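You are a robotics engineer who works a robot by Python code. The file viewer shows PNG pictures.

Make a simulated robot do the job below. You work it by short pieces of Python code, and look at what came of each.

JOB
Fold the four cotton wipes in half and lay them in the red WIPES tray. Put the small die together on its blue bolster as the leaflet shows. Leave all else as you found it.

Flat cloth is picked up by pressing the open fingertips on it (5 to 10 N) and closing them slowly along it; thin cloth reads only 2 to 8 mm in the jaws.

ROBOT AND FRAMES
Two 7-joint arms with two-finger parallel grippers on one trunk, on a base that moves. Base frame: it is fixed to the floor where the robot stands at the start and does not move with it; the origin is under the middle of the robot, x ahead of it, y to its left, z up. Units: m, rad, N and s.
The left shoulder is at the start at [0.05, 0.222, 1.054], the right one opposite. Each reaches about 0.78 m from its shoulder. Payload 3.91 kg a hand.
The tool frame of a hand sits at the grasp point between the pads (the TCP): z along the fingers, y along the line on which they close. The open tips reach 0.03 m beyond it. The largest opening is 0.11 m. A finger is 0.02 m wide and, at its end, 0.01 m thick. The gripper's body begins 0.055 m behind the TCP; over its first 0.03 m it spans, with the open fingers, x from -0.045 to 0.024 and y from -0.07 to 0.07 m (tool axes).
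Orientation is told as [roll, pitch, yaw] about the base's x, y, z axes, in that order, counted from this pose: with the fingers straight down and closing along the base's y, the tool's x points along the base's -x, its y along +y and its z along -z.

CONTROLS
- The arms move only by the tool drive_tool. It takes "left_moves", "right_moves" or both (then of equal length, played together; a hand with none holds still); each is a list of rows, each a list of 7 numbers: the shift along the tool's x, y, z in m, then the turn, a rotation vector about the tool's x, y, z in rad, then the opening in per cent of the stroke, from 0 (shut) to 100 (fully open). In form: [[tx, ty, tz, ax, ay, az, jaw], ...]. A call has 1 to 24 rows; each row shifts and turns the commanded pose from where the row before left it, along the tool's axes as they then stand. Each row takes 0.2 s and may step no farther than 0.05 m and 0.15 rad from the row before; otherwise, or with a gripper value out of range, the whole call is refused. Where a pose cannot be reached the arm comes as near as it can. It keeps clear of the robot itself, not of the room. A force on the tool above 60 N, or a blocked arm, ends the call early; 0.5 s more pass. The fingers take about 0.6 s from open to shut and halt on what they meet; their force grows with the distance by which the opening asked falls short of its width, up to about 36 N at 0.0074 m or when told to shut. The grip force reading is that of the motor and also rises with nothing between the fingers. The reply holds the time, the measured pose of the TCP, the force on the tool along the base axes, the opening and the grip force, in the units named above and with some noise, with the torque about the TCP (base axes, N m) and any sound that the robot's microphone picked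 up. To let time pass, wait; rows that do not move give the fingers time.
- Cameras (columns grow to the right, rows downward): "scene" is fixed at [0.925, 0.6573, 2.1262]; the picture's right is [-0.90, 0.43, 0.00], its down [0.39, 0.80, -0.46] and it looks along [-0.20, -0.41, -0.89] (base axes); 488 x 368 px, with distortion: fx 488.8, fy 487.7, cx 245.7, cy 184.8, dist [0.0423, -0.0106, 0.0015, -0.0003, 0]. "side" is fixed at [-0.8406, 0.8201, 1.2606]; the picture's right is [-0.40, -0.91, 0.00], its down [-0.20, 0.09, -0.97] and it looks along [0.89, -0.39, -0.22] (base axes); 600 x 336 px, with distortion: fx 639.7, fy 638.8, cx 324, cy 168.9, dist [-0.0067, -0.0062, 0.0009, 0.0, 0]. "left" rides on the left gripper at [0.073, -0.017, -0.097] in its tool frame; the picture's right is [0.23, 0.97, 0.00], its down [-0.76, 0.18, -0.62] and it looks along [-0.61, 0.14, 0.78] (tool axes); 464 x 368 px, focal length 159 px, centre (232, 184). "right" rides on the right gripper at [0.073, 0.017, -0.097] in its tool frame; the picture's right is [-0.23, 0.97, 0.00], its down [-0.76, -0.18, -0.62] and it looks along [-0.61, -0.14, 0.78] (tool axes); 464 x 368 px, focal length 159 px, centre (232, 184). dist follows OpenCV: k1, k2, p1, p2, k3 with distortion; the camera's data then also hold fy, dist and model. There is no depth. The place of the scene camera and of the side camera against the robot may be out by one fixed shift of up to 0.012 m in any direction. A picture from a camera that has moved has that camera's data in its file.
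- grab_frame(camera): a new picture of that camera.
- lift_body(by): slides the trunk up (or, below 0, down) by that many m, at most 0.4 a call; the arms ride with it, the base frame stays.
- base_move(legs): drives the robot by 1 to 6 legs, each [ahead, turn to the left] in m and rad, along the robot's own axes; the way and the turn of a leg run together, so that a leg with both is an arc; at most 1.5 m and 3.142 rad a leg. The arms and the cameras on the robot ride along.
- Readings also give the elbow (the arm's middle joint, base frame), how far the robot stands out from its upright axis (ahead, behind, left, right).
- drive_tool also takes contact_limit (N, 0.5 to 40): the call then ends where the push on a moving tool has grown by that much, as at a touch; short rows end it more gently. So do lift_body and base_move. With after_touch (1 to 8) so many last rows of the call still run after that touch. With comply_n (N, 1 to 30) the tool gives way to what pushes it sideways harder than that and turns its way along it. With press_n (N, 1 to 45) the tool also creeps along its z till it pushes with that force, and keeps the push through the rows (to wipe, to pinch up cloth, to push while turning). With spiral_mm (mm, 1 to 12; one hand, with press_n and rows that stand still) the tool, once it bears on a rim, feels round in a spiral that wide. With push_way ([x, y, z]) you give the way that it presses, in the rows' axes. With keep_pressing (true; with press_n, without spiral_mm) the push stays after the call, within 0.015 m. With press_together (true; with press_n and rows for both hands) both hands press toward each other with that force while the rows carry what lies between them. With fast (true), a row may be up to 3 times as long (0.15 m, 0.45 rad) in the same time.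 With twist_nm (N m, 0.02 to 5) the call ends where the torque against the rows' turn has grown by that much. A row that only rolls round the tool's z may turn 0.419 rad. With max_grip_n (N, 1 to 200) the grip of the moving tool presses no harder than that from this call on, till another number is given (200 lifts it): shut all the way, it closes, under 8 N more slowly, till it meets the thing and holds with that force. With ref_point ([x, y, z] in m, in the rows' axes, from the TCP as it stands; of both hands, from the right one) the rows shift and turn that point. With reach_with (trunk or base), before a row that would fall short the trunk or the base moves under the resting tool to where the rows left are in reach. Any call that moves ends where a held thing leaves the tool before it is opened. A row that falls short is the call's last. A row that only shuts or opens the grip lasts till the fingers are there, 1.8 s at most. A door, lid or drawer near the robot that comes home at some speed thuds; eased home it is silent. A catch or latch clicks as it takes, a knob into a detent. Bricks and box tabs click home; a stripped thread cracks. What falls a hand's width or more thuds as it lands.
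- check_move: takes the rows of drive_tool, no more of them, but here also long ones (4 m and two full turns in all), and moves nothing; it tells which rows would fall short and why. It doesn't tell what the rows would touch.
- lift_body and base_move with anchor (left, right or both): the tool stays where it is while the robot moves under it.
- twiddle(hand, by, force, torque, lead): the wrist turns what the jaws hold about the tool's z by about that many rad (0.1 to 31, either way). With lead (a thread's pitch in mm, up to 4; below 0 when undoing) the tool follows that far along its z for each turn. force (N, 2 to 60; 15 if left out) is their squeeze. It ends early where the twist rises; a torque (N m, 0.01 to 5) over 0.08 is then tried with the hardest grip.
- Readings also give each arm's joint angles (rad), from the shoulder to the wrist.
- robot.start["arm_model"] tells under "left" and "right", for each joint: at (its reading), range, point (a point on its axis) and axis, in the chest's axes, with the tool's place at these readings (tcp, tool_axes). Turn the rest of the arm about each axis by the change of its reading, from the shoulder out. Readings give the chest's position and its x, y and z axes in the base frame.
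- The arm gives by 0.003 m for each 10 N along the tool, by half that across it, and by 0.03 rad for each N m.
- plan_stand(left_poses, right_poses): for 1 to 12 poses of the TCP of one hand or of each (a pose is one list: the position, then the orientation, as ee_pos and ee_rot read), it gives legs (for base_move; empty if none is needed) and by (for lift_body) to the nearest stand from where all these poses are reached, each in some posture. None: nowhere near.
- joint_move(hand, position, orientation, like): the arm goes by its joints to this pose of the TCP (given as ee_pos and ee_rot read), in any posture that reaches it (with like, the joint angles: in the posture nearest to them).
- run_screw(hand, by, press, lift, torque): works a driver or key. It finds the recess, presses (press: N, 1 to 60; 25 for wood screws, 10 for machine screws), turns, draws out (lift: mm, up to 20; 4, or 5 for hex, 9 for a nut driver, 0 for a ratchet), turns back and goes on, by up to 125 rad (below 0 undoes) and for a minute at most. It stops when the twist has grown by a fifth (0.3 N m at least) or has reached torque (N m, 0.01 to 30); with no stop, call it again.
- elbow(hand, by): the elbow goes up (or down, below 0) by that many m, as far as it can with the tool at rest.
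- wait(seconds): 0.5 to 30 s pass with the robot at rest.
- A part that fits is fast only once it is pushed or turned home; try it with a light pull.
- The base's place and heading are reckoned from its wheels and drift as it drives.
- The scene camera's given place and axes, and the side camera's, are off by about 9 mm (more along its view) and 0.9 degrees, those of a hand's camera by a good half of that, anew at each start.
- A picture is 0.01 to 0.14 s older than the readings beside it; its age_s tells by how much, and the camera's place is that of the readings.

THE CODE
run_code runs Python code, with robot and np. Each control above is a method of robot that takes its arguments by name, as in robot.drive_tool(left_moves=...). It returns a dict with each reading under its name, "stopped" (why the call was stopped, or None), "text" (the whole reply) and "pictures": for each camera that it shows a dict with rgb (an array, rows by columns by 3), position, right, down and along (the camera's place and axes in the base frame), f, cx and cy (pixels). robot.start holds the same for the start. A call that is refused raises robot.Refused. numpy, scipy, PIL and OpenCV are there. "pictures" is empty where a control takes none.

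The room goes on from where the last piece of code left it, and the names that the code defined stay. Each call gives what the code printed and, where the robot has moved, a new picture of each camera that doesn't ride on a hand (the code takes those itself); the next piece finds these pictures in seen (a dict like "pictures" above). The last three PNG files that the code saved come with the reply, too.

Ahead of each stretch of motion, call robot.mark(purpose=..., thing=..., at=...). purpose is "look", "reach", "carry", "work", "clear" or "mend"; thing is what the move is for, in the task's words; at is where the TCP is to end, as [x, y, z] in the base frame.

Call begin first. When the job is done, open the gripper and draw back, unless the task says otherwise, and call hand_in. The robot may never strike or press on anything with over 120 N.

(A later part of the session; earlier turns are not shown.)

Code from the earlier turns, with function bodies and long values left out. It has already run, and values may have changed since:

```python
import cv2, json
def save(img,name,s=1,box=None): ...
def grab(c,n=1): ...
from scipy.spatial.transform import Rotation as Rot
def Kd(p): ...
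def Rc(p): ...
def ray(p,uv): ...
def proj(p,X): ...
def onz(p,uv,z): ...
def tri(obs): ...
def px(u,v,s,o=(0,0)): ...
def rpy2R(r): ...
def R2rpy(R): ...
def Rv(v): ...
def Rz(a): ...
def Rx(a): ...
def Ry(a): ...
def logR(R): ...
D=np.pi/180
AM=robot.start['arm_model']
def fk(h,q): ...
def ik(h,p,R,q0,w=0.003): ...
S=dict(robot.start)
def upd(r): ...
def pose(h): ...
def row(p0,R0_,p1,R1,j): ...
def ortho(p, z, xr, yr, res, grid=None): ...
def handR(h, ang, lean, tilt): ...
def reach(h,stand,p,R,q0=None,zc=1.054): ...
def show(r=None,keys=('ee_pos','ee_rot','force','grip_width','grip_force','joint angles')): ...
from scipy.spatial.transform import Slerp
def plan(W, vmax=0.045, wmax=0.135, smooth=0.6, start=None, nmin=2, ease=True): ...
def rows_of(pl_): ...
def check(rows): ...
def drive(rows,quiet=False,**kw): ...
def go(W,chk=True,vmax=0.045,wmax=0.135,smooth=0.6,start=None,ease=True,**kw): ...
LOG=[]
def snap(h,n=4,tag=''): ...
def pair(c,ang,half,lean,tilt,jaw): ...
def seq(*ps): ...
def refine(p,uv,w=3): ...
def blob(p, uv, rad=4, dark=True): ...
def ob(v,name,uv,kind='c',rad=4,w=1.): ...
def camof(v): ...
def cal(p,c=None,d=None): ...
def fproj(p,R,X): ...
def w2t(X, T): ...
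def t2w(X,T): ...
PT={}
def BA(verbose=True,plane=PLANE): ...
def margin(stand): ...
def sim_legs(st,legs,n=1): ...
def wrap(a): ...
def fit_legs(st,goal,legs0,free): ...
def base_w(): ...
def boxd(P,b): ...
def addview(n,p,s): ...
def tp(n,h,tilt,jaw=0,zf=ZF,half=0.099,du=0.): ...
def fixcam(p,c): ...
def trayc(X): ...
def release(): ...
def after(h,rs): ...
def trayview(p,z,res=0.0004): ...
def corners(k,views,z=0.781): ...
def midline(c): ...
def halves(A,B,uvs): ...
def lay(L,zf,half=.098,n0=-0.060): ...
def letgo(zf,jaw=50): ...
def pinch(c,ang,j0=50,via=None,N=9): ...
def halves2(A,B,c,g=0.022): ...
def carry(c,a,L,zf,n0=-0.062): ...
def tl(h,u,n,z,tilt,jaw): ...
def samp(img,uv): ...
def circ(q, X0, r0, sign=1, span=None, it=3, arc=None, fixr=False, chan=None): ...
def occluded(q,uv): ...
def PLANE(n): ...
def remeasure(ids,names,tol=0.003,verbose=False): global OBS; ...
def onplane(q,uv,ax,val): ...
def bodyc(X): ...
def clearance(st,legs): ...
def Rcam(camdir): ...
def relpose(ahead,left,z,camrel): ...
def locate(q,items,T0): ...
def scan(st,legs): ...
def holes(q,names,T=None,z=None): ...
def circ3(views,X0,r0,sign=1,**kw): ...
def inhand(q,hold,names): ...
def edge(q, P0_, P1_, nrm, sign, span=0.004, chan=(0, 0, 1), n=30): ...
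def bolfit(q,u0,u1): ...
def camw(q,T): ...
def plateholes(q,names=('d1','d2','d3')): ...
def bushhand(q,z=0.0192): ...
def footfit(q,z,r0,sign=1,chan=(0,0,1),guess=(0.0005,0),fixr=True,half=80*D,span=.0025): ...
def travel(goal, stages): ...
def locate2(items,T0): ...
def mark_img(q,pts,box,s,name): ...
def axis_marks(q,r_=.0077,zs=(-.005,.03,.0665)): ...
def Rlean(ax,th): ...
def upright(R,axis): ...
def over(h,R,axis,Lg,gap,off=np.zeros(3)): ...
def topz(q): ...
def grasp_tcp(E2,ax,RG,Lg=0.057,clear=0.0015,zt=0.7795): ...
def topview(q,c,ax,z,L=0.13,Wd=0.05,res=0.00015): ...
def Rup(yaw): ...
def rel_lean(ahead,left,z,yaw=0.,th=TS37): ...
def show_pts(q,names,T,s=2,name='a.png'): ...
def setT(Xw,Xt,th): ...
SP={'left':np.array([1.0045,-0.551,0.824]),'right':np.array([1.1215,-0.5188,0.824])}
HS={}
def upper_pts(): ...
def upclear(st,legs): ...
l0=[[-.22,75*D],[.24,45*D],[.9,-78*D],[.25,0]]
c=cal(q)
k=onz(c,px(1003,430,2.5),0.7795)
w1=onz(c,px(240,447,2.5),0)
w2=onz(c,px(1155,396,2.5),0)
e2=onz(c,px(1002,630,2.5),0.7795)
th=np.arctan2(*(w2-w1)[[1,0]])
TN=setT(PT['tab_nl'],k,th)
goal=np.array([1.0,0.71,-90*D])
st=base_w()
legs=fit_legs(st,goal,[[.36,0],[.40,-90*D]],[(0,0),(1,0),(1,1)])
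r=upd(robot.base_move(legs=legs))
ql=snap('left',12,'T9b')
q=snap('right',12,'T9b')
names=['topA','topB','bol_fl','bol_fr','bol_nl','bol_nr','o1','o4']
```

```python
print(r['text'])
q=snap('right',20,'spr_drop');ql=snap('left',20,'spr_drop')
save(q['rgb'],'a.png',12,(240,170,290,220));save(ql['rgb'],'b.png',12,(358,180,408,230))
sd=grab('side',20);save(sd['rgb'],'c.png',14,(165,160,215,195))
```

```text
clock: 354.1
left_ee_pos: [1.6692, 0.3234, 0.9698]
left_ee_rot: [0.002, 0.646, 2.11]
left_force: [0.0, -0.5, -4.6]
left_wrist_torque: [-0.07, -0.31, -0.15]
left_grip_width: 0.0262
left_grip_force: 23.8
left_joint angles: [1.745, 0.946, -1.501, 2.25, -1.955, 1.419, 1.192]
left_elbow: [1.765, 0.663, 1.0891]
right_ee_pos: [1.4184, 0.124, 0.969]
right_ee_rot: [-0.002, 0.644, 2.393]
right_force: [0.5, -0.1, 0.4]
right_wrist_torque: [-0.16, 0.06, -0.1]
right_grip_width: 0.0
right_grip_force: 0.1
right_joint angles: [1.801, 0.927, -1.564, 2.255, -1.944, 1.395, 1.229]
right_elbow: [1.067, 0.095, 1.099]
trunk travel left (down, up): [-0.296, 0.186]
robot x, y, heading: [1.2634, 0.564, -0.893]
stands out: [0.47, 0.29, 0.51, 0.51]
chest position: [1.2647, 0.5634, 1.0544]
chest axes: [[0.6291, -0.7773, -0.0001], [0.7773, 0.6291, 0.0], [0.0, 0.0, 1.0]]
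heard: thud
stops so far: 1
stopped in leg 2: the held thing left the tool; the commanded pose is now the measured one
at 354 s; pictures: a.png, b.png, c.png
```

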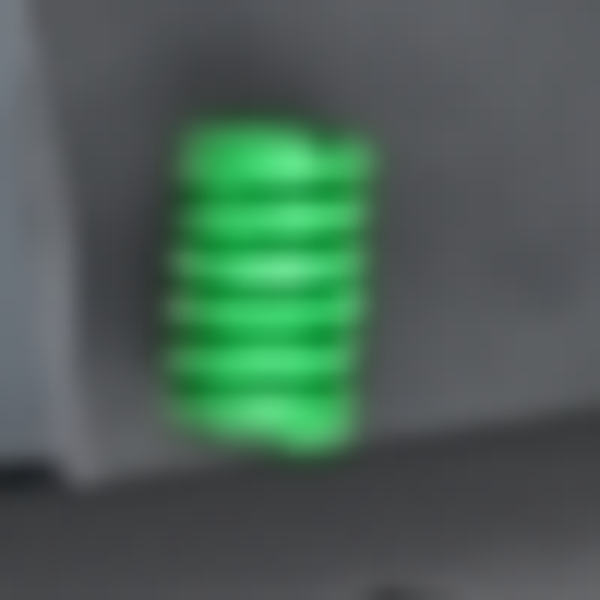

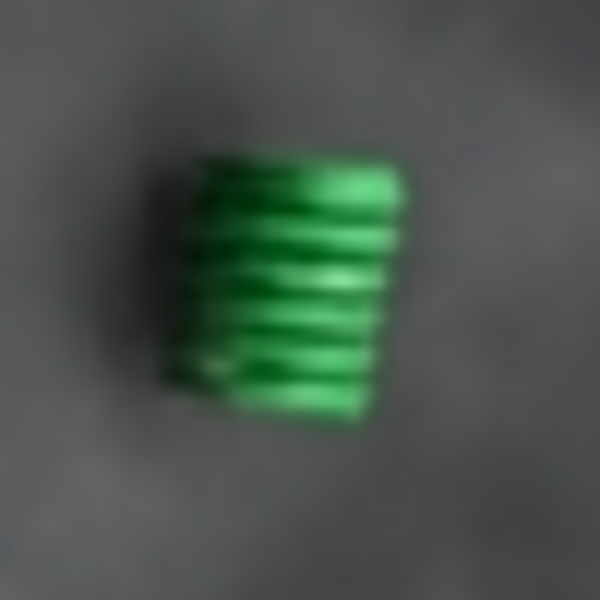

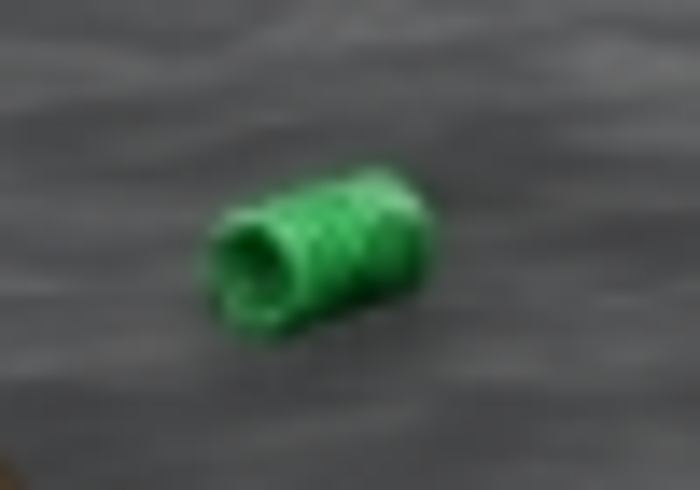

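```python
c=cal(q);cl=cal(ql)
Fr=onz(c,px(279,124,12,(240,170)),0.793);Nr=onz(c,px(259,443,12,(240,170)),0.793)
Fl=onz(cl,px(300,158,12,(358,180)),0.793);Nl=onz(cl,px(262,410,12,(358,180)),0.793)
print(Fr,Nr,np.linalg.norm(Fr-Nr),np.degrees(np.arctan2(*(Fr-Nr)[[1,0]])));print(Fl,Nl,np.linalg.norm(Fl-Nl),np.degrees(np.arctan2(*(Fl-Nl)[[1,0]])))
TN=locate2([(q,PT['bol_fl'],px(825,169,2.5)),(q,PT['bol_fr'],px(953,14,2.5)),(q,PT['bol_nl'],px(1090,366,2.5)),(ql,PT['bol_fl'],px(1102,285,2.5))],TN)
st=base_w();print(st,t2w((Fr+Nr)/2,TN))
Cs=(Fr+Nr)/2;a_s=(Fr-Nr)/np.linalg.norm(Fr-Nr);b=S['robot x, y, heading']
rng=np.array(AM['right']['range'])
q0=np.array(S['right_joint angles'])
for sgn in (1,-1):
  for th in (-40,-30,-15,0,20,37,55):
    Rg=Rlean(a_s*sgn,th*D);pg=np.r_[Cs[:2],0.7807-(Rg@[-0.01*np.sign(th+.1),0,0.03])[2]]
    qq,e1,e2=reach('right',b,pg,Rg,q0)
    t=check(rows_of(plan({'right':[(pg+[0,0,.05],Rg,45.),(pg,Rg,45.)]})))
    print(sgn,th,qq.round(2),round(e1,4),t[:110])
```

```text
[1.3859 0.1043 0.793 ] [1.3585 0.1452 0.793 ] 0.04918120445285945 -56.182989305593054
[1.3863 0.1086 0.793 ] [1.3597 0.1466 0.793 ] 0.046371731126716824 -54.98151624002025
T [ 0.2934 -0.3116 -0.0494] res [-1.2  0.2 -0.4  0.7  0.7  0.6  2.2 -2. ]
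[ 0.9365  0.8832 -0.8436] [1.0668 0.4498 0.793 ]
1 -40 [ 1.36  0.59 -1.56  1.29 -1.2   1.91  0.85] 0.0001 every row is in reach
1 -30 [ 1.41  0.67 -1.59  1.47 -1.27  1.77  0.91] 0.0001 every row is in reach
1 -15 [ 1.48  0.77 -1.64  1.71 -1.43  1.58  1.02] 0.0 every row is in reach
1 0 [ 1.53  0.85 -1.7   1.93 -1.65  1.43  1.17] 0.0 every row is in reach
1 20 [ 1.52  0.93 -1.76  2.19 -2.07  1.34  1.43] 0.0 every row is in reach
1 37 [ 1.42  0.96 -1.8   2.34 -2.53  1.38  1.63] 0.0 every row is in reach
1 55 [ 1.9   0.57 -2.54  2.38 -2.83  1.4   2.34] 0.0053 right hand would fall short: row 5, 6 (row 5: joint 3, 5 at its end (1 is at the shoulder); short by 0.013 m a
-1 -40 [ 2.04  0.65 -2.54  2.36 -2.57  1.1  -0.99] 0.0001 every row is in reach
-1 -30 [ 2.13  0.64 -2.54  2.29 -2.27  0.93 -1.18] 0.0001 every row is in reach
-1 -15 [ 1.79  0.86 -2.04  2.13 -1.89  1.19 -1.72] 0.0001 every row is in reach
-1 0 [ 1.57  0.85 -1.75  1.93 -1.64  1.4  -1.96] 0.0001 every row is in reach
-1 20 [ 1.38  0.74 -1.51  1.63 -1.42  1.7  -2.15] 0.0001 every row is in reach
-1 37 [ 1.26  0.61 -1.38  1.34 -1.33  1.96 -2.25] 0.0002 every row is in reach
-1 55 [ 1.47  0.43 -1.92  1.   -0.87  1.98 -2.49] 0.0004 every row is in reach
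at 354 s; pictures: scene, side
```

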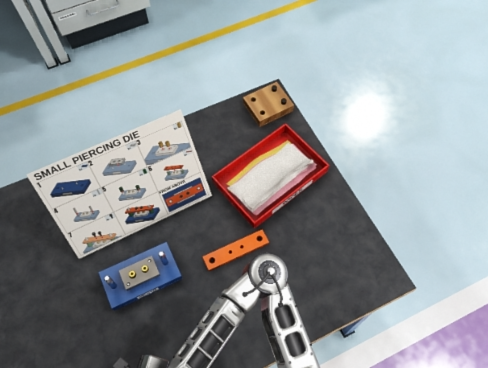

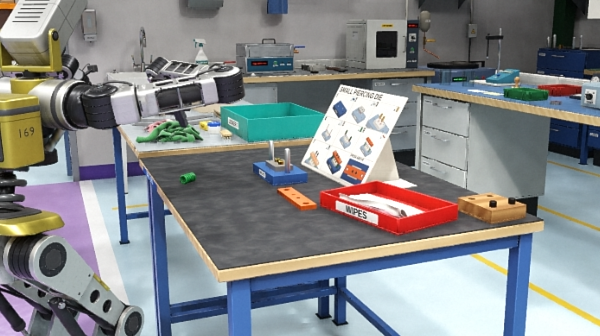

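```python
Cs=0.6*(Fr+Nr)/2+0.4*(Fl+Nl)/2;an=-55.7*D;a_s=np.array([np.cos(an),np.sin(an),0])
Rg=Rlean(a_s,-33*D);pg=Cs+a_s*0.020;pg[2]=0.8113
robot.mark(purpose='mend',thing='fallen spring: pick it up again',at=pg.tolist())
W={'right':[(pg+[0,0,0.05],Rlean(a_s,-29*D),48.),(pg,Rg,45.)]}
r=go(W,vmax=0.03,wmax=0.14,quiet=True,max_grip_n=200)
print(pose('right')[0],pg,S['right_force'],S['right_grip_width'],S['right_joint angles'],S['left_grip_width'],S['left_grip_force'])
def ring_img(q,rings,box,s,name):
    im=cv2.resize(q['rgb'][box[1]:box[3],box[0]:box[2]],None,fx=s,fy=s,interpolation=cv2.INTER_CUBIC)
    for X,n,r_,col in rings:
        n=np.array(n,float);u=np.cross(n,[0.3,0.5,0.8]);u/=np.linalg.norm(u);v=np.cross(n,u);t=np.linspace(0,2*np.pi,40)[:,None]
        uv=(proj(cal(q),np.array(X)+r_*(np.cos(t)*u+np.sin(t)*v))-box[:2]+.5)*s-.5
        cv2.polylines(im,[np.round(uv*16).astype(np.int32)],True,col,1,cv2.LINE_AA,4)
    if name: save(im,name)
    return im
q=snap('right',12,'spr_lie_open');ql=snap('left',12,'spr_lie_open')
rings=[(Cs+a_s*0.0225,a_s,0.0135,(255,255,0)),(Cs-a_s*0.0225,a_s,0.0135,(255,0,0))]
ring_img(q,rings,(160,90,310,220),6,'a.png');ring_img(ql,rings,(340,160,440,250),8,'b.png')
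sd=grab('side',12);save(sd['rgb'],'c.png',8,(140,110,250,200))
```

```text
[1.3837 0.1096 0.8107] [1.3838 0.1094 0.8113] [-0.6, -0.4, 0.0] 0.049 [1.464, 0.595, -1.691, 1.309, -1.199, 1.78, 0.806] 0.0262 24.2
at 357 s; pictures: scene, side, a.png, b.png, c.png
```

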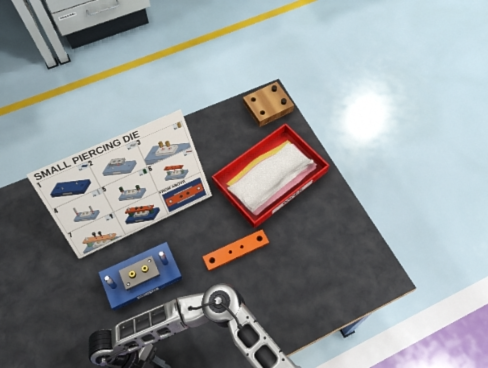

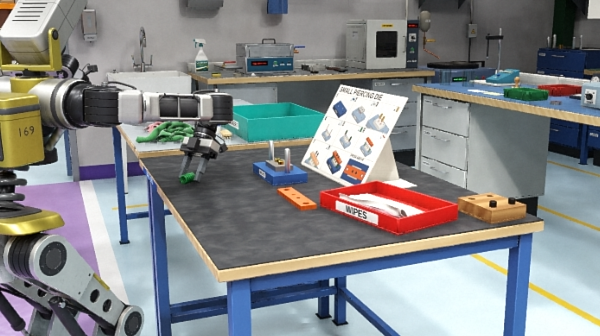

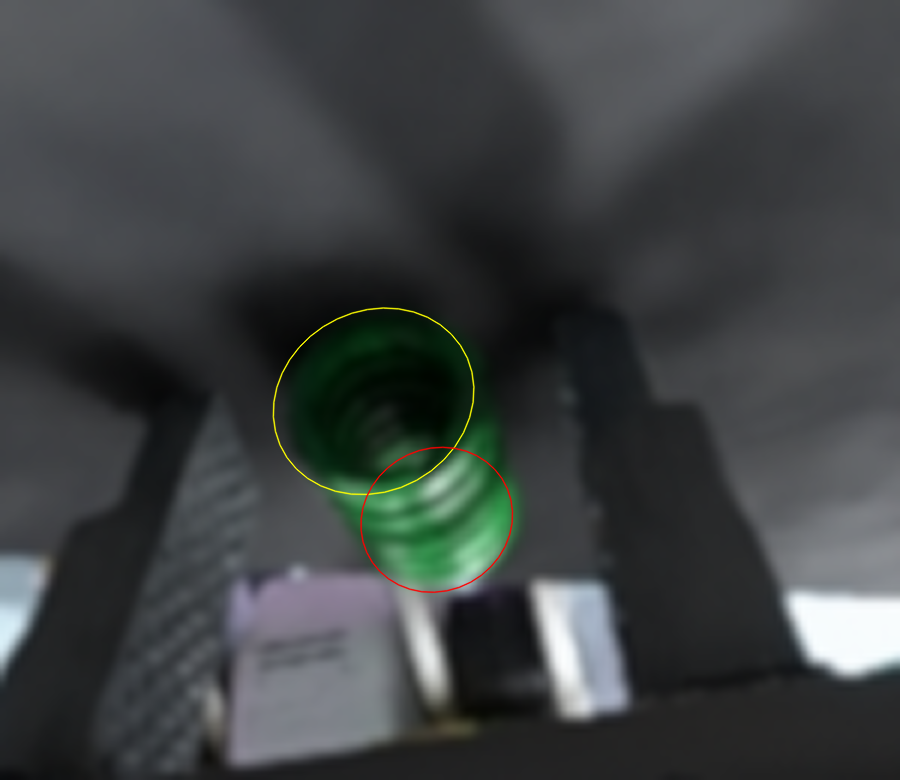

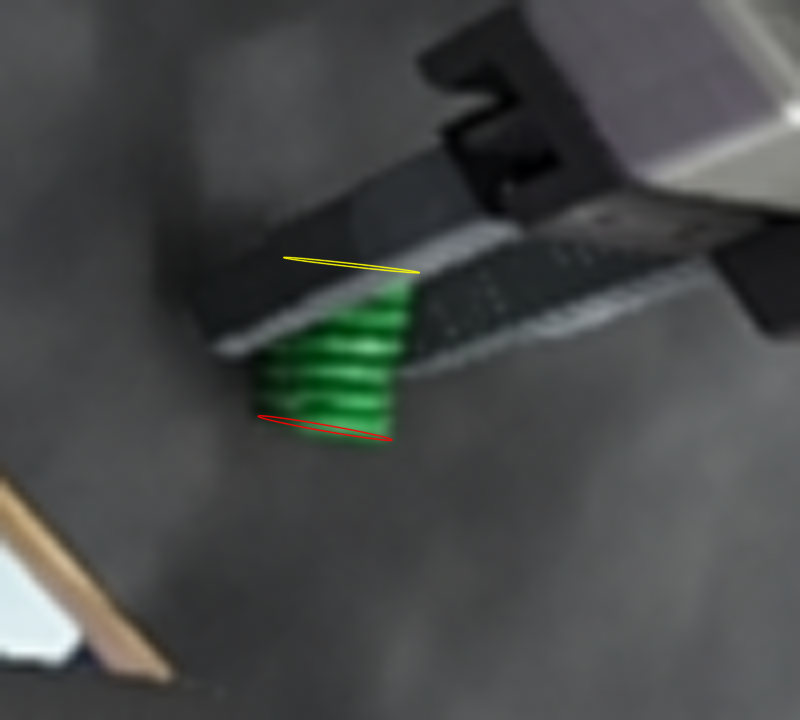

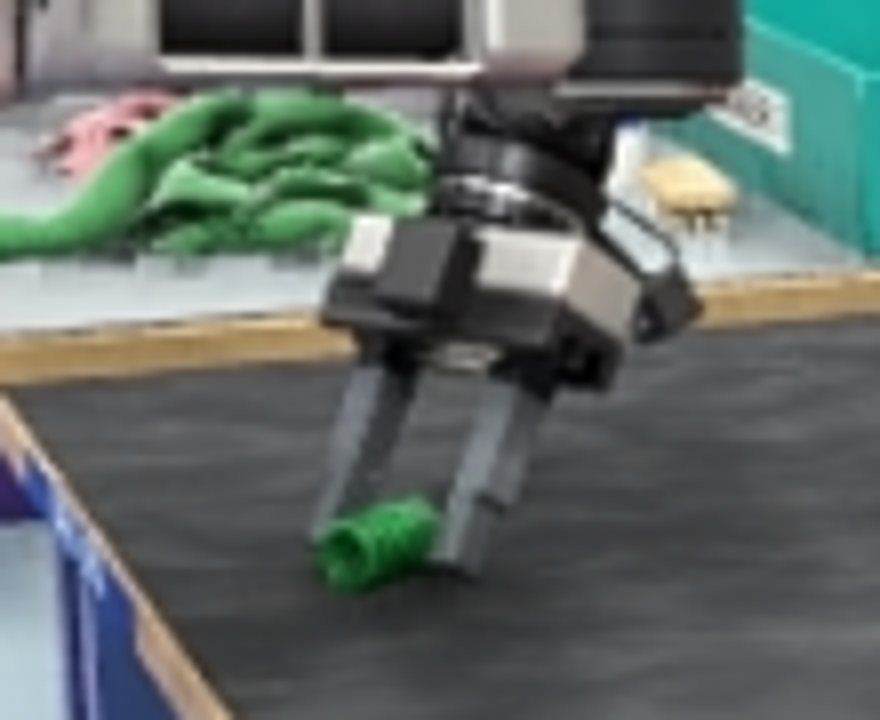

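```python
r=drive({'right':[[0,0,0,0,0,0,0.]]*2},max_grip_n=200,quiet=True)
print(pose('right')[0],S['right_force'],S['right_grip_width'],S['right_grip_force'])
q=snap('right',12,'spr_lie_shut');ql=snap('left',12,'spr_lie_shut')
p,R=pose('right')
ax_t=R.T@(-a_s);ax_t[1]=0;ax_t/=np.linalg.norm(ax_t);ft=R.T@(Cs-a_s*0.0228-p);ft[1]=0
HS['right']=dict(foot=ft,axis=ax_t);print(HS['right'])
def held_rings(h,L=0.045,r_=0.0135):
    p,R=pose(h);f=p+R@HS[h]['foot'];a=R@HS[h]['axis'];return [(f,a,r_,(255,0,0)),(f-a*L,a,r_,(255,255,0))]
ring_img(q,held_rings('right'),(160,90,310,220),6,'a.png');ring_img(ql,held_rings('right'),(340,160,440,250),8,'b.png')
```

```text
[1.3838 0.1095 0.8114] [-0.3, -0.2, 0.1] 0.0269 35.9
{'foot': array([-0.0258,  0.    ,  0.0387]), 'axis': array([-0.8386,  0.    ,  0.5447])}
at 358 s; pictures: scene, side, a.png, b.png
```

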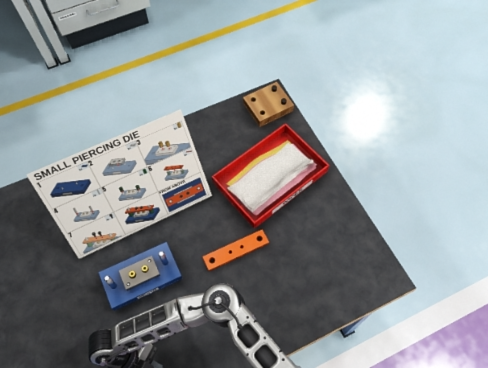

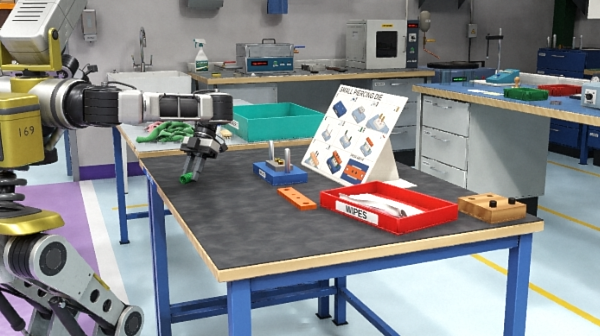

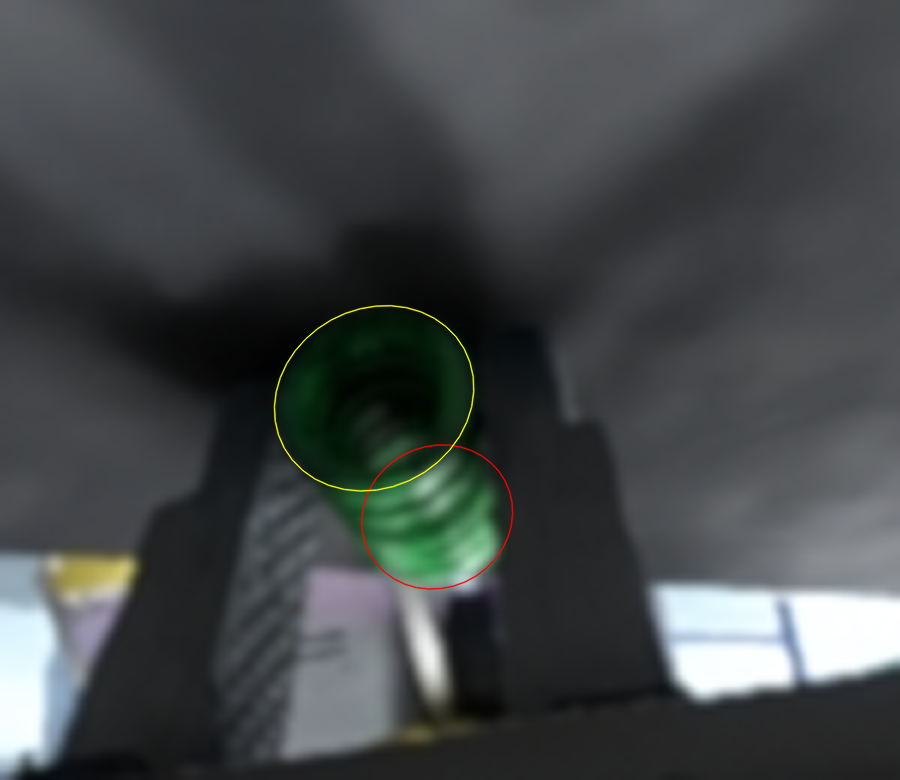

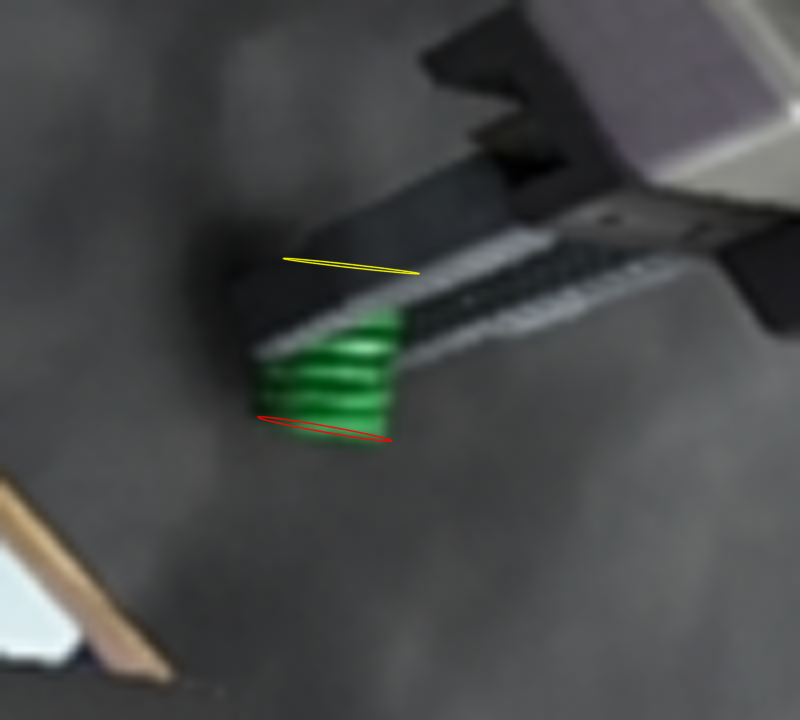

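```python
PT['topA']=np.array([0.9427,0.1734,0.8835]);PT['topB']=np.array([1.0931,0.1726,0.8835])
tA=w2t(PT['topA'],TN);an=-85*D+TN[2];af=np.array([np.cos(an),np.sin(an),0])
Rf=upright(Rlean(af,57*D),HS['right']['axis']);pf=tA+[0,0,0.018]-af*0.04-Rf@HS['right']['foot']
p,R=pose('right');Rm=Slerp([0,1],Rot.from_matrix([R,Rf]))
W={'right':[(p+[0,0,0.045],Rm(0.08).as_matrix(),0.),(p*0.35+pf*0.65+[0,0,0.035],Rm(0.75).as_matrix(),0.),(pf,Rf,0.)]}
W2={'right':W['right']+[(pf+af*0.04,Rf,0.),(pf+af*0.04-[0,0,0.092],Rf,0.)]}
print(check(rows_of(plan(W2))))
for pp,RR,j in plan(W,vmax=0.04,wmax=0.13)['right']: print(t2w(pp,TN).round(3),t2w(pp+RR@HS['right']['foot'],TN).round(3),t2w(pp+RR@[0.073,0.017,-0.097],TN).round(3))
robot.mark(purpose='carry',thing='spring over the near pillar',at=(pf+af*0.04-[0,0,0.092]).tolist())
r=go(W,vmax=0.04,wmax=0.13,quiet=True)
print(pose('right')[0],pf,S['right_force'],S['right_grip_width'])
q=snap('right',16,'sprA_in1')
ring_img(q,held_rings('right')+[(tA,[0,0,1],0.0055,(0,255,255)),(w2t(PT['hA'],TN),[0,0,1],0.008,(0,255,255))],(110,60,310,220),6,'a.png')
```

```text
every row is in reach
[1.079 0.435 0.811] [1.053 0.469 0.793] [1.135 0.334 0.853]
[1.078 0.434 0.833] [1.054 0.467 0.812] [1.131 0.335 0.882]
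[1.073 0.427 0.858] [1.051 0.458 0.832] [1.12  0.332 0.92 ]
[1.064 0.413 0.869] [1.043 0.442 0.839] [1.104 0.324 0.944]
[1.053 0.398 0.878] [1.035 0.423 0.844] [1.087 0.317 0.964]
[1.042 0.382 0.887] [1.027 0.405 0.849] [1.07  0.311 0.983]
[1.032 0.367 0.896] [1.018 0.385 0.855] [1.053 0.306 1.   ]
[1.021 0.352 0.905] [1.01  0.366 0.862] [1.035 0.303 1.016]
[1.01  0.336 0.913] [1.002 0.345 0.869] [1.018 0.3   1.03 ]
[1.    0.321 0.922] [0.993 0.325 0.876] [1.001 0.298 1.043]
[0.988 0.304 0.93 ] [0.984 0.304 0.884] [0.984 0.296 1.052]
[0.974 0.284 0.936] [0.972 0.278 0.889] [0.965 0.29  1.058]
[0.959 0.263 0.939] [0.959 0.251 0.894] [0.944 0.283 1.059]
[0.944 0.24  0.943] [0.945 0.224 0.899] [0.925 0.275 1.059]
[0.938 0.232 0.944] [0.939 0.213 0.902] [0.917 0.272 1.058]
[ 1.2319 -0.0869  0.9436] [ 1.2324 -0.0868  0.9442] [0.0, 2.0, 1.0] 0.0269
at 361 s; pictures: scene, side, a.png
```

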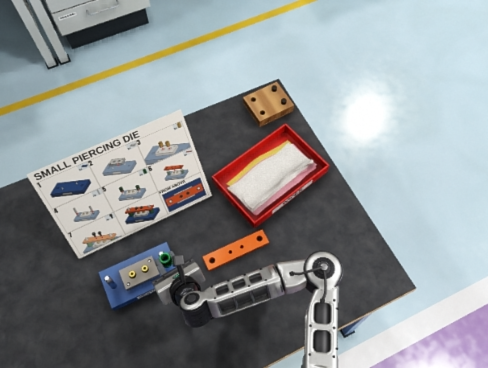

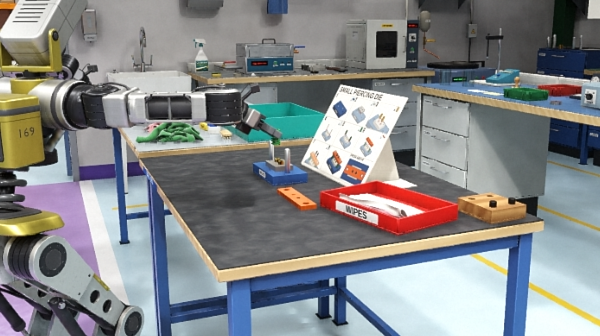

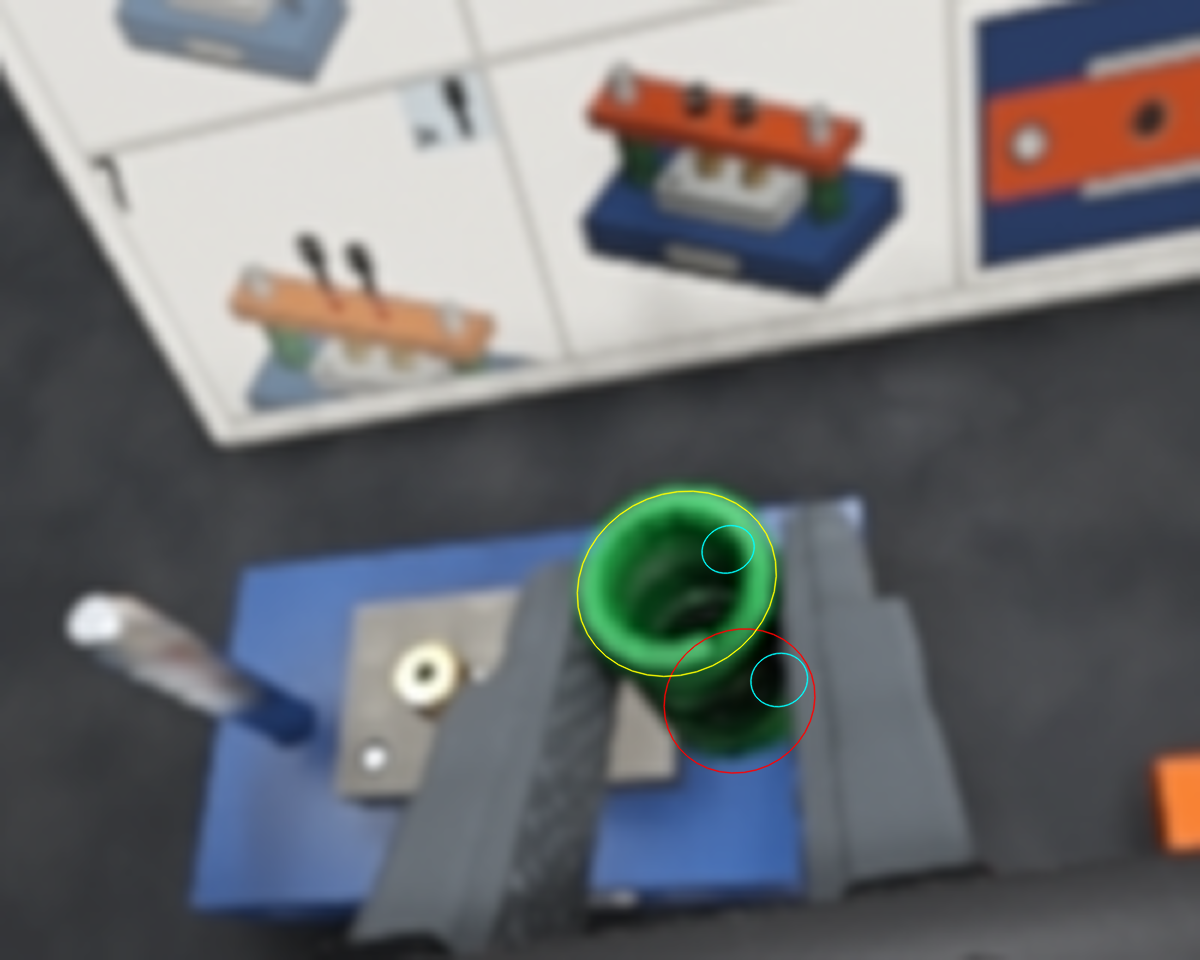

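```python
qs=[x for x in LOG if x['tag']=='spr_lie_shut' and x['hand']=='right'][-1]
box=(195,130,260,200)
def gam(im,g): return (255*(im/255.)**g).astype(np.uint8)
a=cv2.resize(gam(qs['rgb'][box[1]:box[3],box[0]:box[2]],0.55),None,fx=11,fy=11,interpolation=cv2.INTER_CUBIC)
b=cv2.resize(gam(q['rgb'][box[1]:box[3],box[0]:box[2]],0.6),None,fx=11,fy=11,interpolation=cv2.INTER_CUBIC)
save(np.hstack([a,b]),'a.png')
o=(110,60)
Tq=locate2([(q,PT['bol_fr'],px(243,569,6,o)),(q,PT['bol_nr'],px(861,497,6,o)),(q,PT['bol_fl'],px(192,907,6,o)),(q,PT['topB'],px(93,622,6,o))],TN)
print(w2t(PT['topA'],Tq),tA)
sd=grab('side',20);save(sd['rgb'],'b.png',12,(240,105,310,175))
```

```text
T [ 0.2936 -0.3094 -0.0589] res [ 0.5  0.3 -0.8  0.2 -0.1 -0.1  0.5 -0.1]
[ 1.2345 -0.1443  0.8835] [ 1.2346 -0.1452  0.8835]
at 361 s; pictures: a.png, b.png
```

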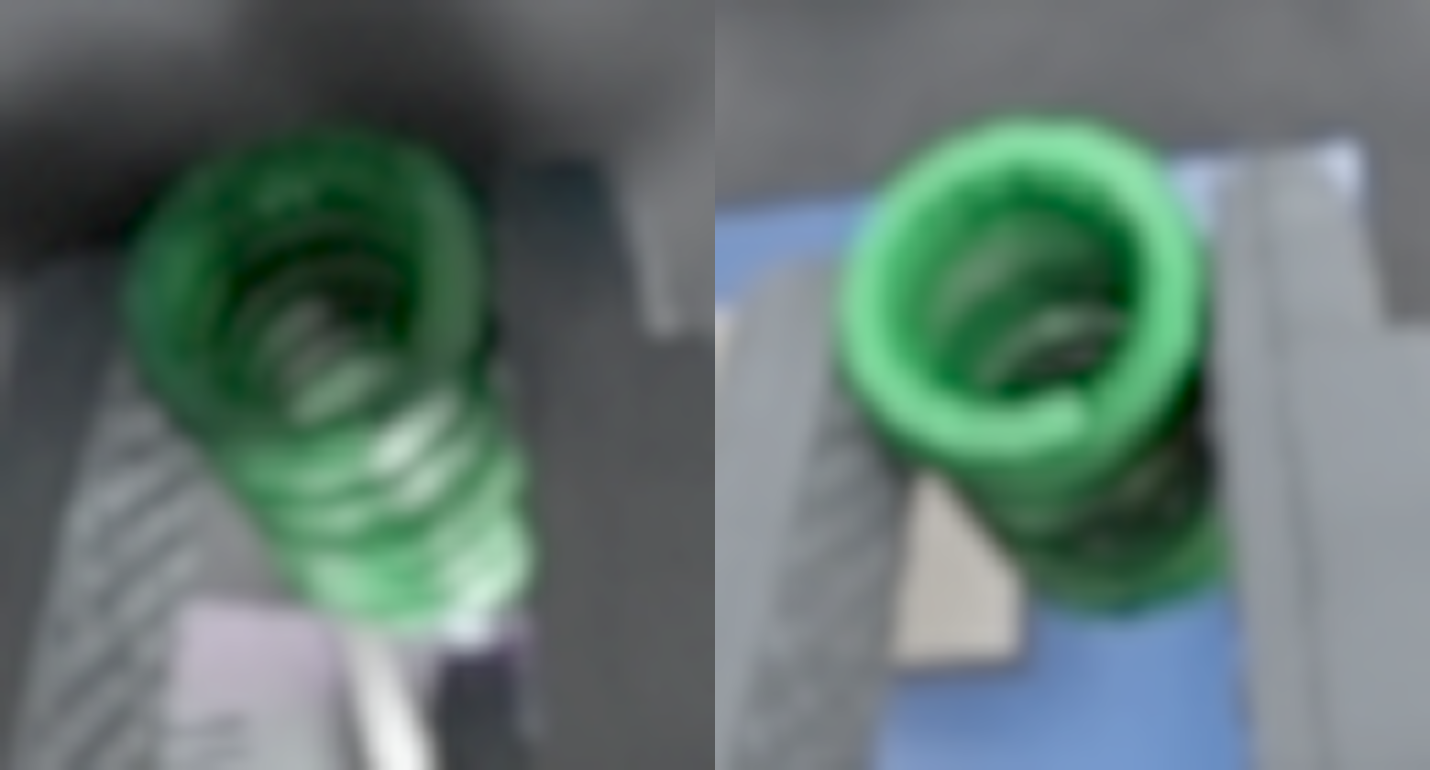

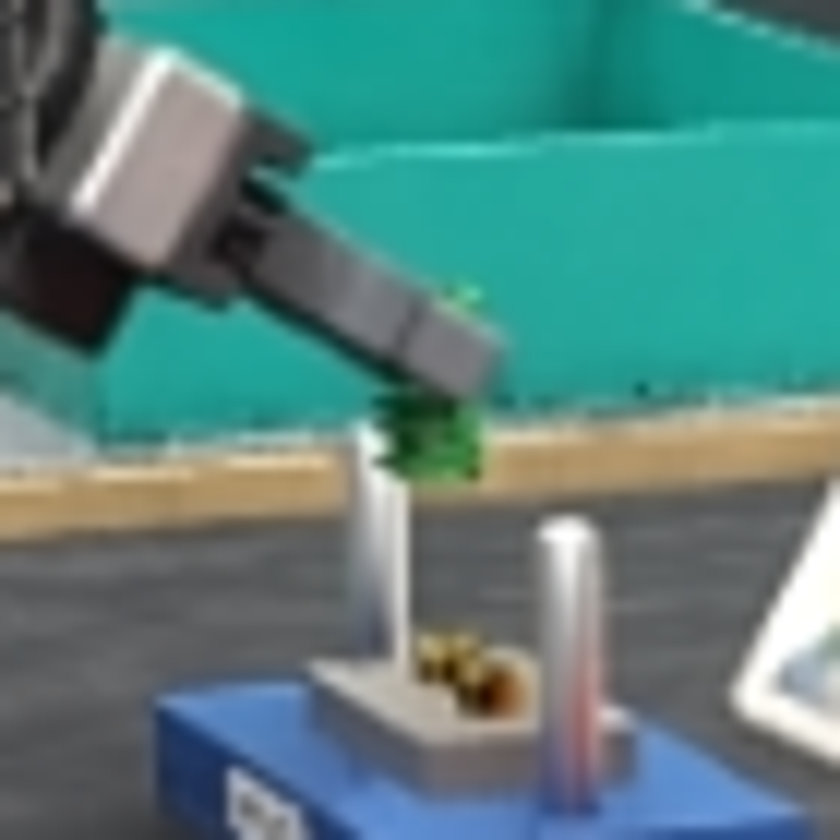

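```python
TN=Tq;tA=w2t(PT['topA'],TN)
pt=tA+[0,0,0.004]-af*0.0005-Rf@HS['right']['foot']
r=go({'right':[(pt+[0,0,0.007]-af*0.01,Rf,0.),(pt,Rf,0.)]},vmax=0.018,quiet=True)
print(pose('right')[0],pt,S['right_force'])
q=snap('right',16,'sprA_in2')
ring_img(q,held_rings('right')+[(tA,[0,0,1],0.0055,(0,255,255)),(w2t(PT['hA'],TN),[0,0,1],0.008,(0,255,255))],(170,110,290,220),7,'a.png')
sd=grab('side',30);save(sd['rgb'],'b.png',20,(268,125,308,175))
sc=grab('scene',20);save(sc['rgb'],'c.png',14,(140,228,200,288))
```

```text
[ 1.2344 -0.1261  0.9306] [ 1.2338 -0.1254  0.9302] [0.1, 1.7, 1.8]
at 362 s; pictures: scene, side, a.png, b.png, c.png
```

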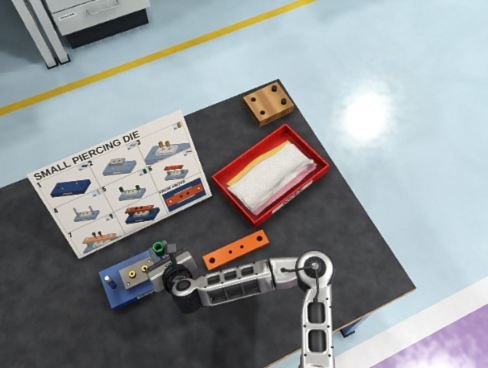

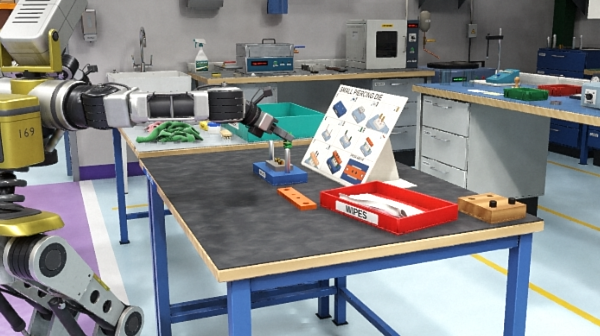

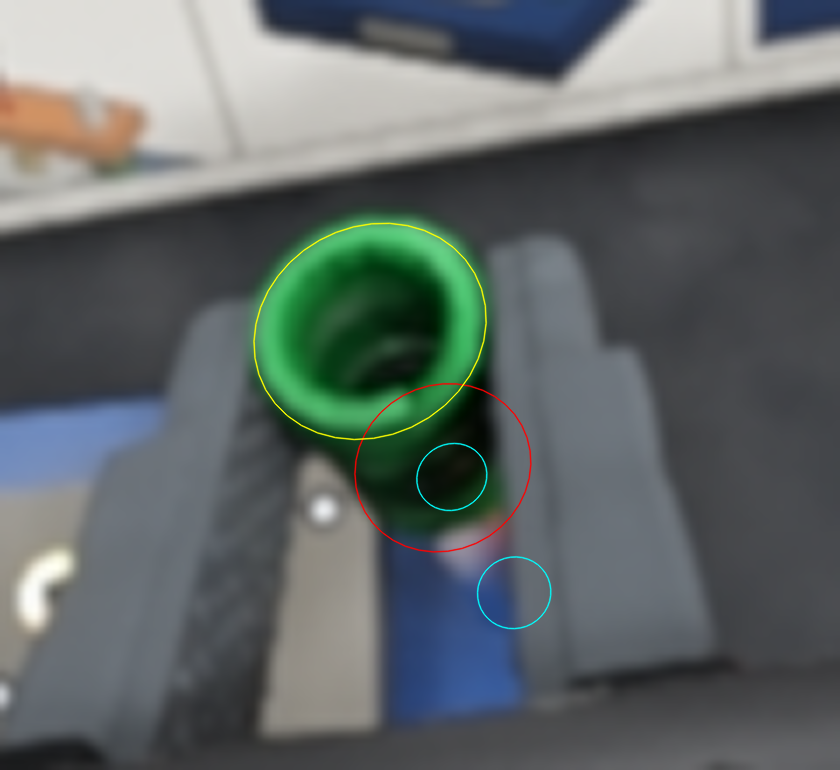

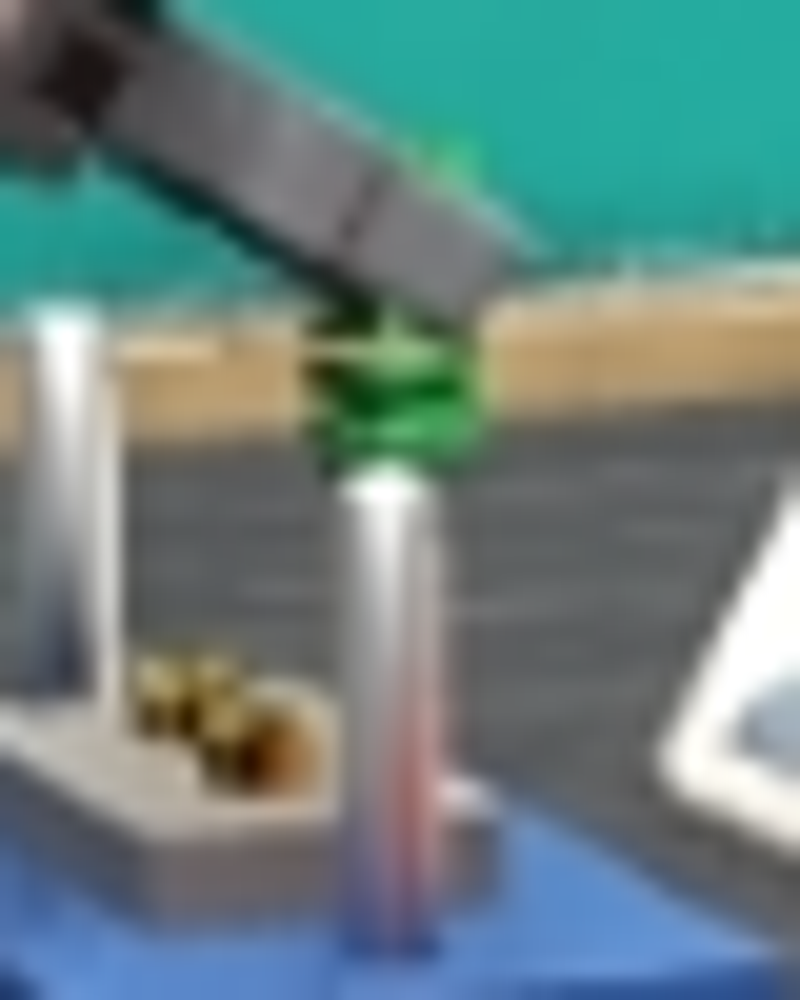

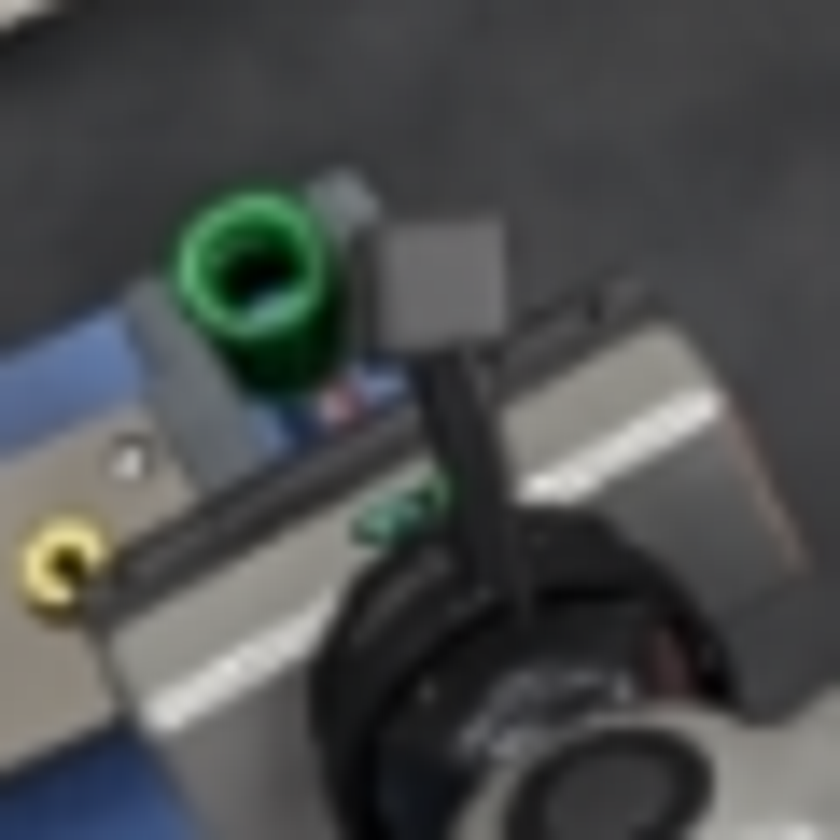

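```python
p,R=pose('right');f0=np.array(S['right_force'])
d=R.T@np.array([0,0,-1.]);c_=R.T@np.array([-0.0004,0.0010,0])
rows=[list(d*0.002+c_)+[0,0,0,0.]]+[list(d*0.005)+[0,0,0,0.]]*16
r=drive({'right':rows},contact_limit=6)
p1,R1=pose('right');print(p1,(p1-p)*1000,np.array(S['right_force'])-f0,S['right_grip_width'],'foot z',(p1+R1@HS['right']['foot'])[2])
q=snap('right',12,'sprA_in3')
ring_img(q,held_rings('right')+[(tA,[0,0,1],0.0055,(0,255,255))],(170,90,290,220),7,'a.png')
sd=grab('side',20);save(sd['rgb'],'b.png',12,(245,125,315,190))
```

```text
note: {"right joints allow a turn about the tool's z of": [1.396, -4.887], 'stops so far': 1, 'stopped in row 17 (right hand)': "the force on the tool changed by as much as was asked; the commanded pose now lies on the row's line, as far along as the tool got"}
  STOPPED: stopped in row 17 (right hand): the force on the tool changed by as much as was asked; the commanded pose now lies on the row's line, as far along as the tool got
[ 1.235  -0.1245  0.8524] [  0.6   1.6 -78.2] [ 0.8 -1.   0.5] 0.0269 foot z 0.8097484658447591
at 366 s; pictures: scene, side, a.png, b.png
```

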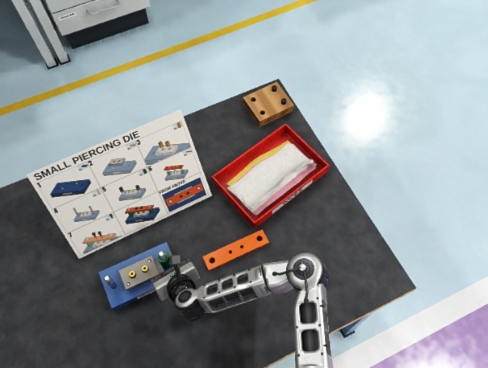

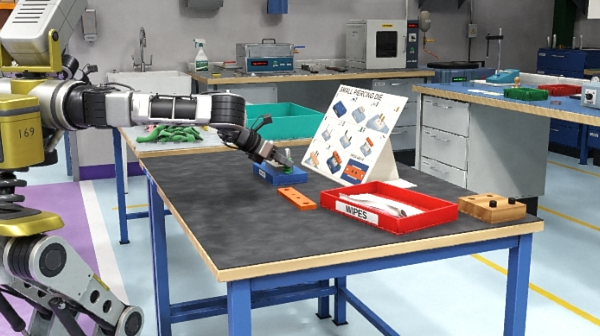

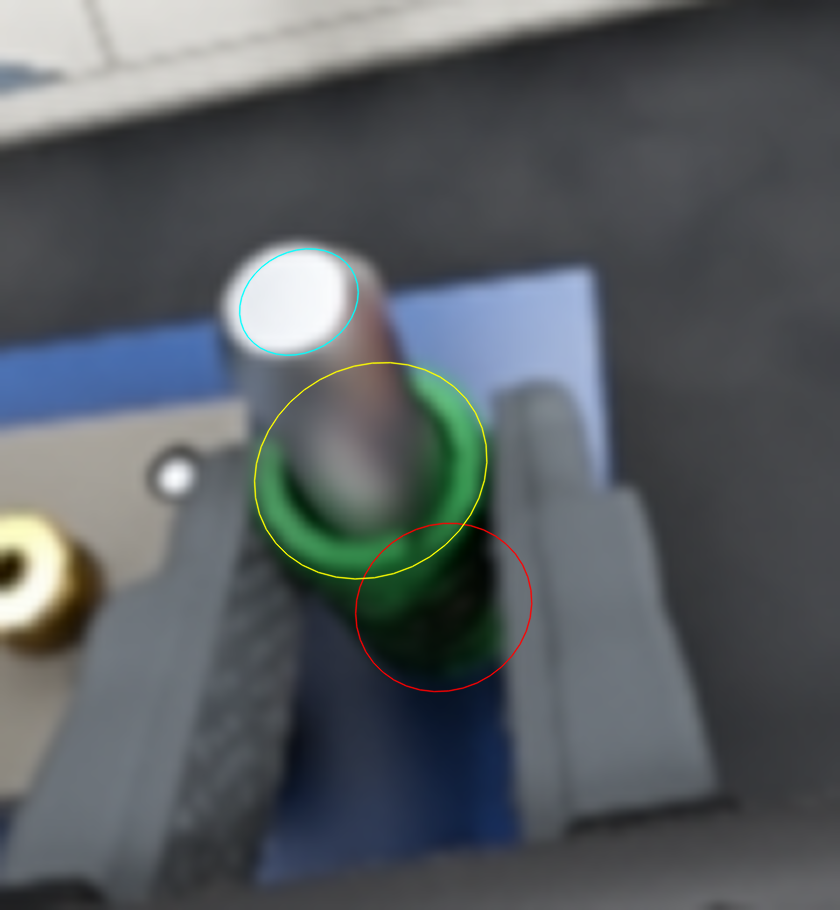

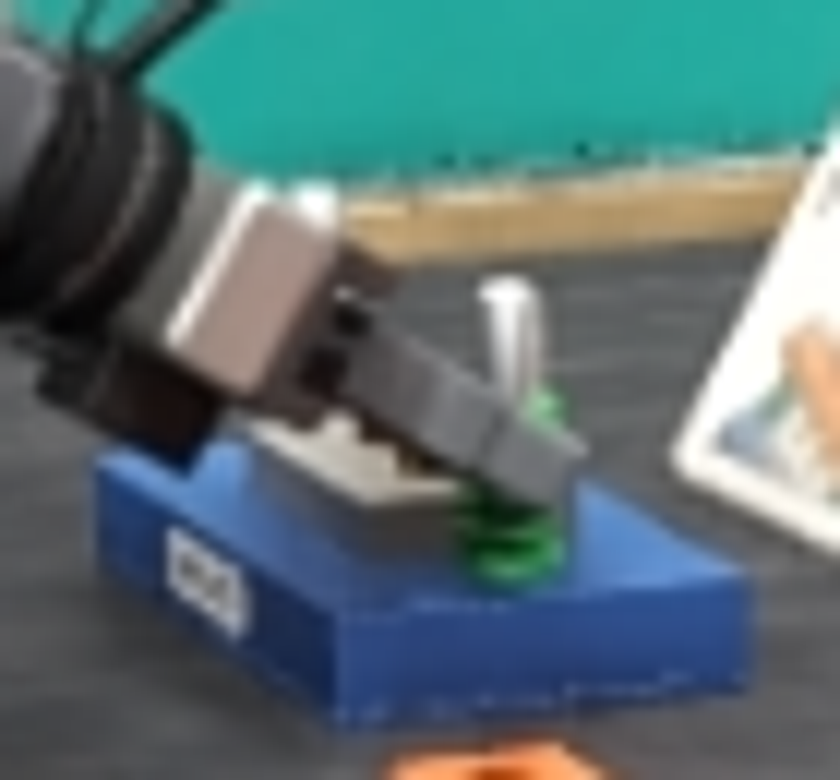

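```python
p,R=pose('right')
pRt,RRt=relpose(0.46,-0.25,0.94,90*D)
robot.mark(purpose='clear',thing='spring on the near pillar',at=pRt.tolist())
r=drive({'right':[[0,0,0,0,0,0,36.]]*2},quiet=True)
print(S['right_grip_width'],S['right_force'])
W={'right':[(p-R[:,2]*0.055+[0,0,0.02],R,36.),(pRt,RRt,62.)]}
for pp,RR,j in plan(W)['right'][:7]: print(t2w(pp+RR[:,2]*0.03,TN).round(3))
r=go(W,quiet=True)
st=base_w();goal=np.array([1.0,0.70,-90*D])
legs=fit_legs(st,goal,[[0.2,-42*D]],[(0,0),(0,1)]);legs[0][1]=-90*D-st[2];print(st,legs,sim_legs(st,legs)[-1],clearance(st,legs),scan(st,legs)[0].min())
robot.mark(purpose='carry',thing='second spring to the far pillar',at=w2t([1.093,0.183,0.858],TN).tolist())
r=upd(robot.base_move(legs=legs));print(r['stopped'],base_w(),S['left_grip_width'],S['left_grip_force'])
ql=snap('left',12,'T9c');q=snap('right',12,'T9c')
names=['topA','topB','bol_fl','bol_fr','bol_nl','bol_nr','o1','o4']
show_pts(ql,names,TN,2.5);show_pts(q,names,TN,2.5,'b.png')
```

```text
0.0399 [0.9, 0.6, 2.2]
[0.944 0.168 0.836]
[0.943 0.186 0.855]
[0.943 0.21  0.88 ]
[0.949 0.223 0.887]
[0.957 0.232 0.889]
[0.965 0.241 0.89 ]
[0.973 0.25  0.891]
[ 0.9298  0.8822 -0.8341] [[0.1997285869723738, np.float64(-0.7367275572729979)]] [ 1.0001  0.7001 -1.5708] {'hip': np.float64(0.19), 'knee': np.float64(0.234), 'low': np.float64(0.238)} 0.188
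None [ 0.9998  0.7028 -1.5741] 0.0262 23.9
at 374 s; pictures: scene, side, a.png, b.png
```

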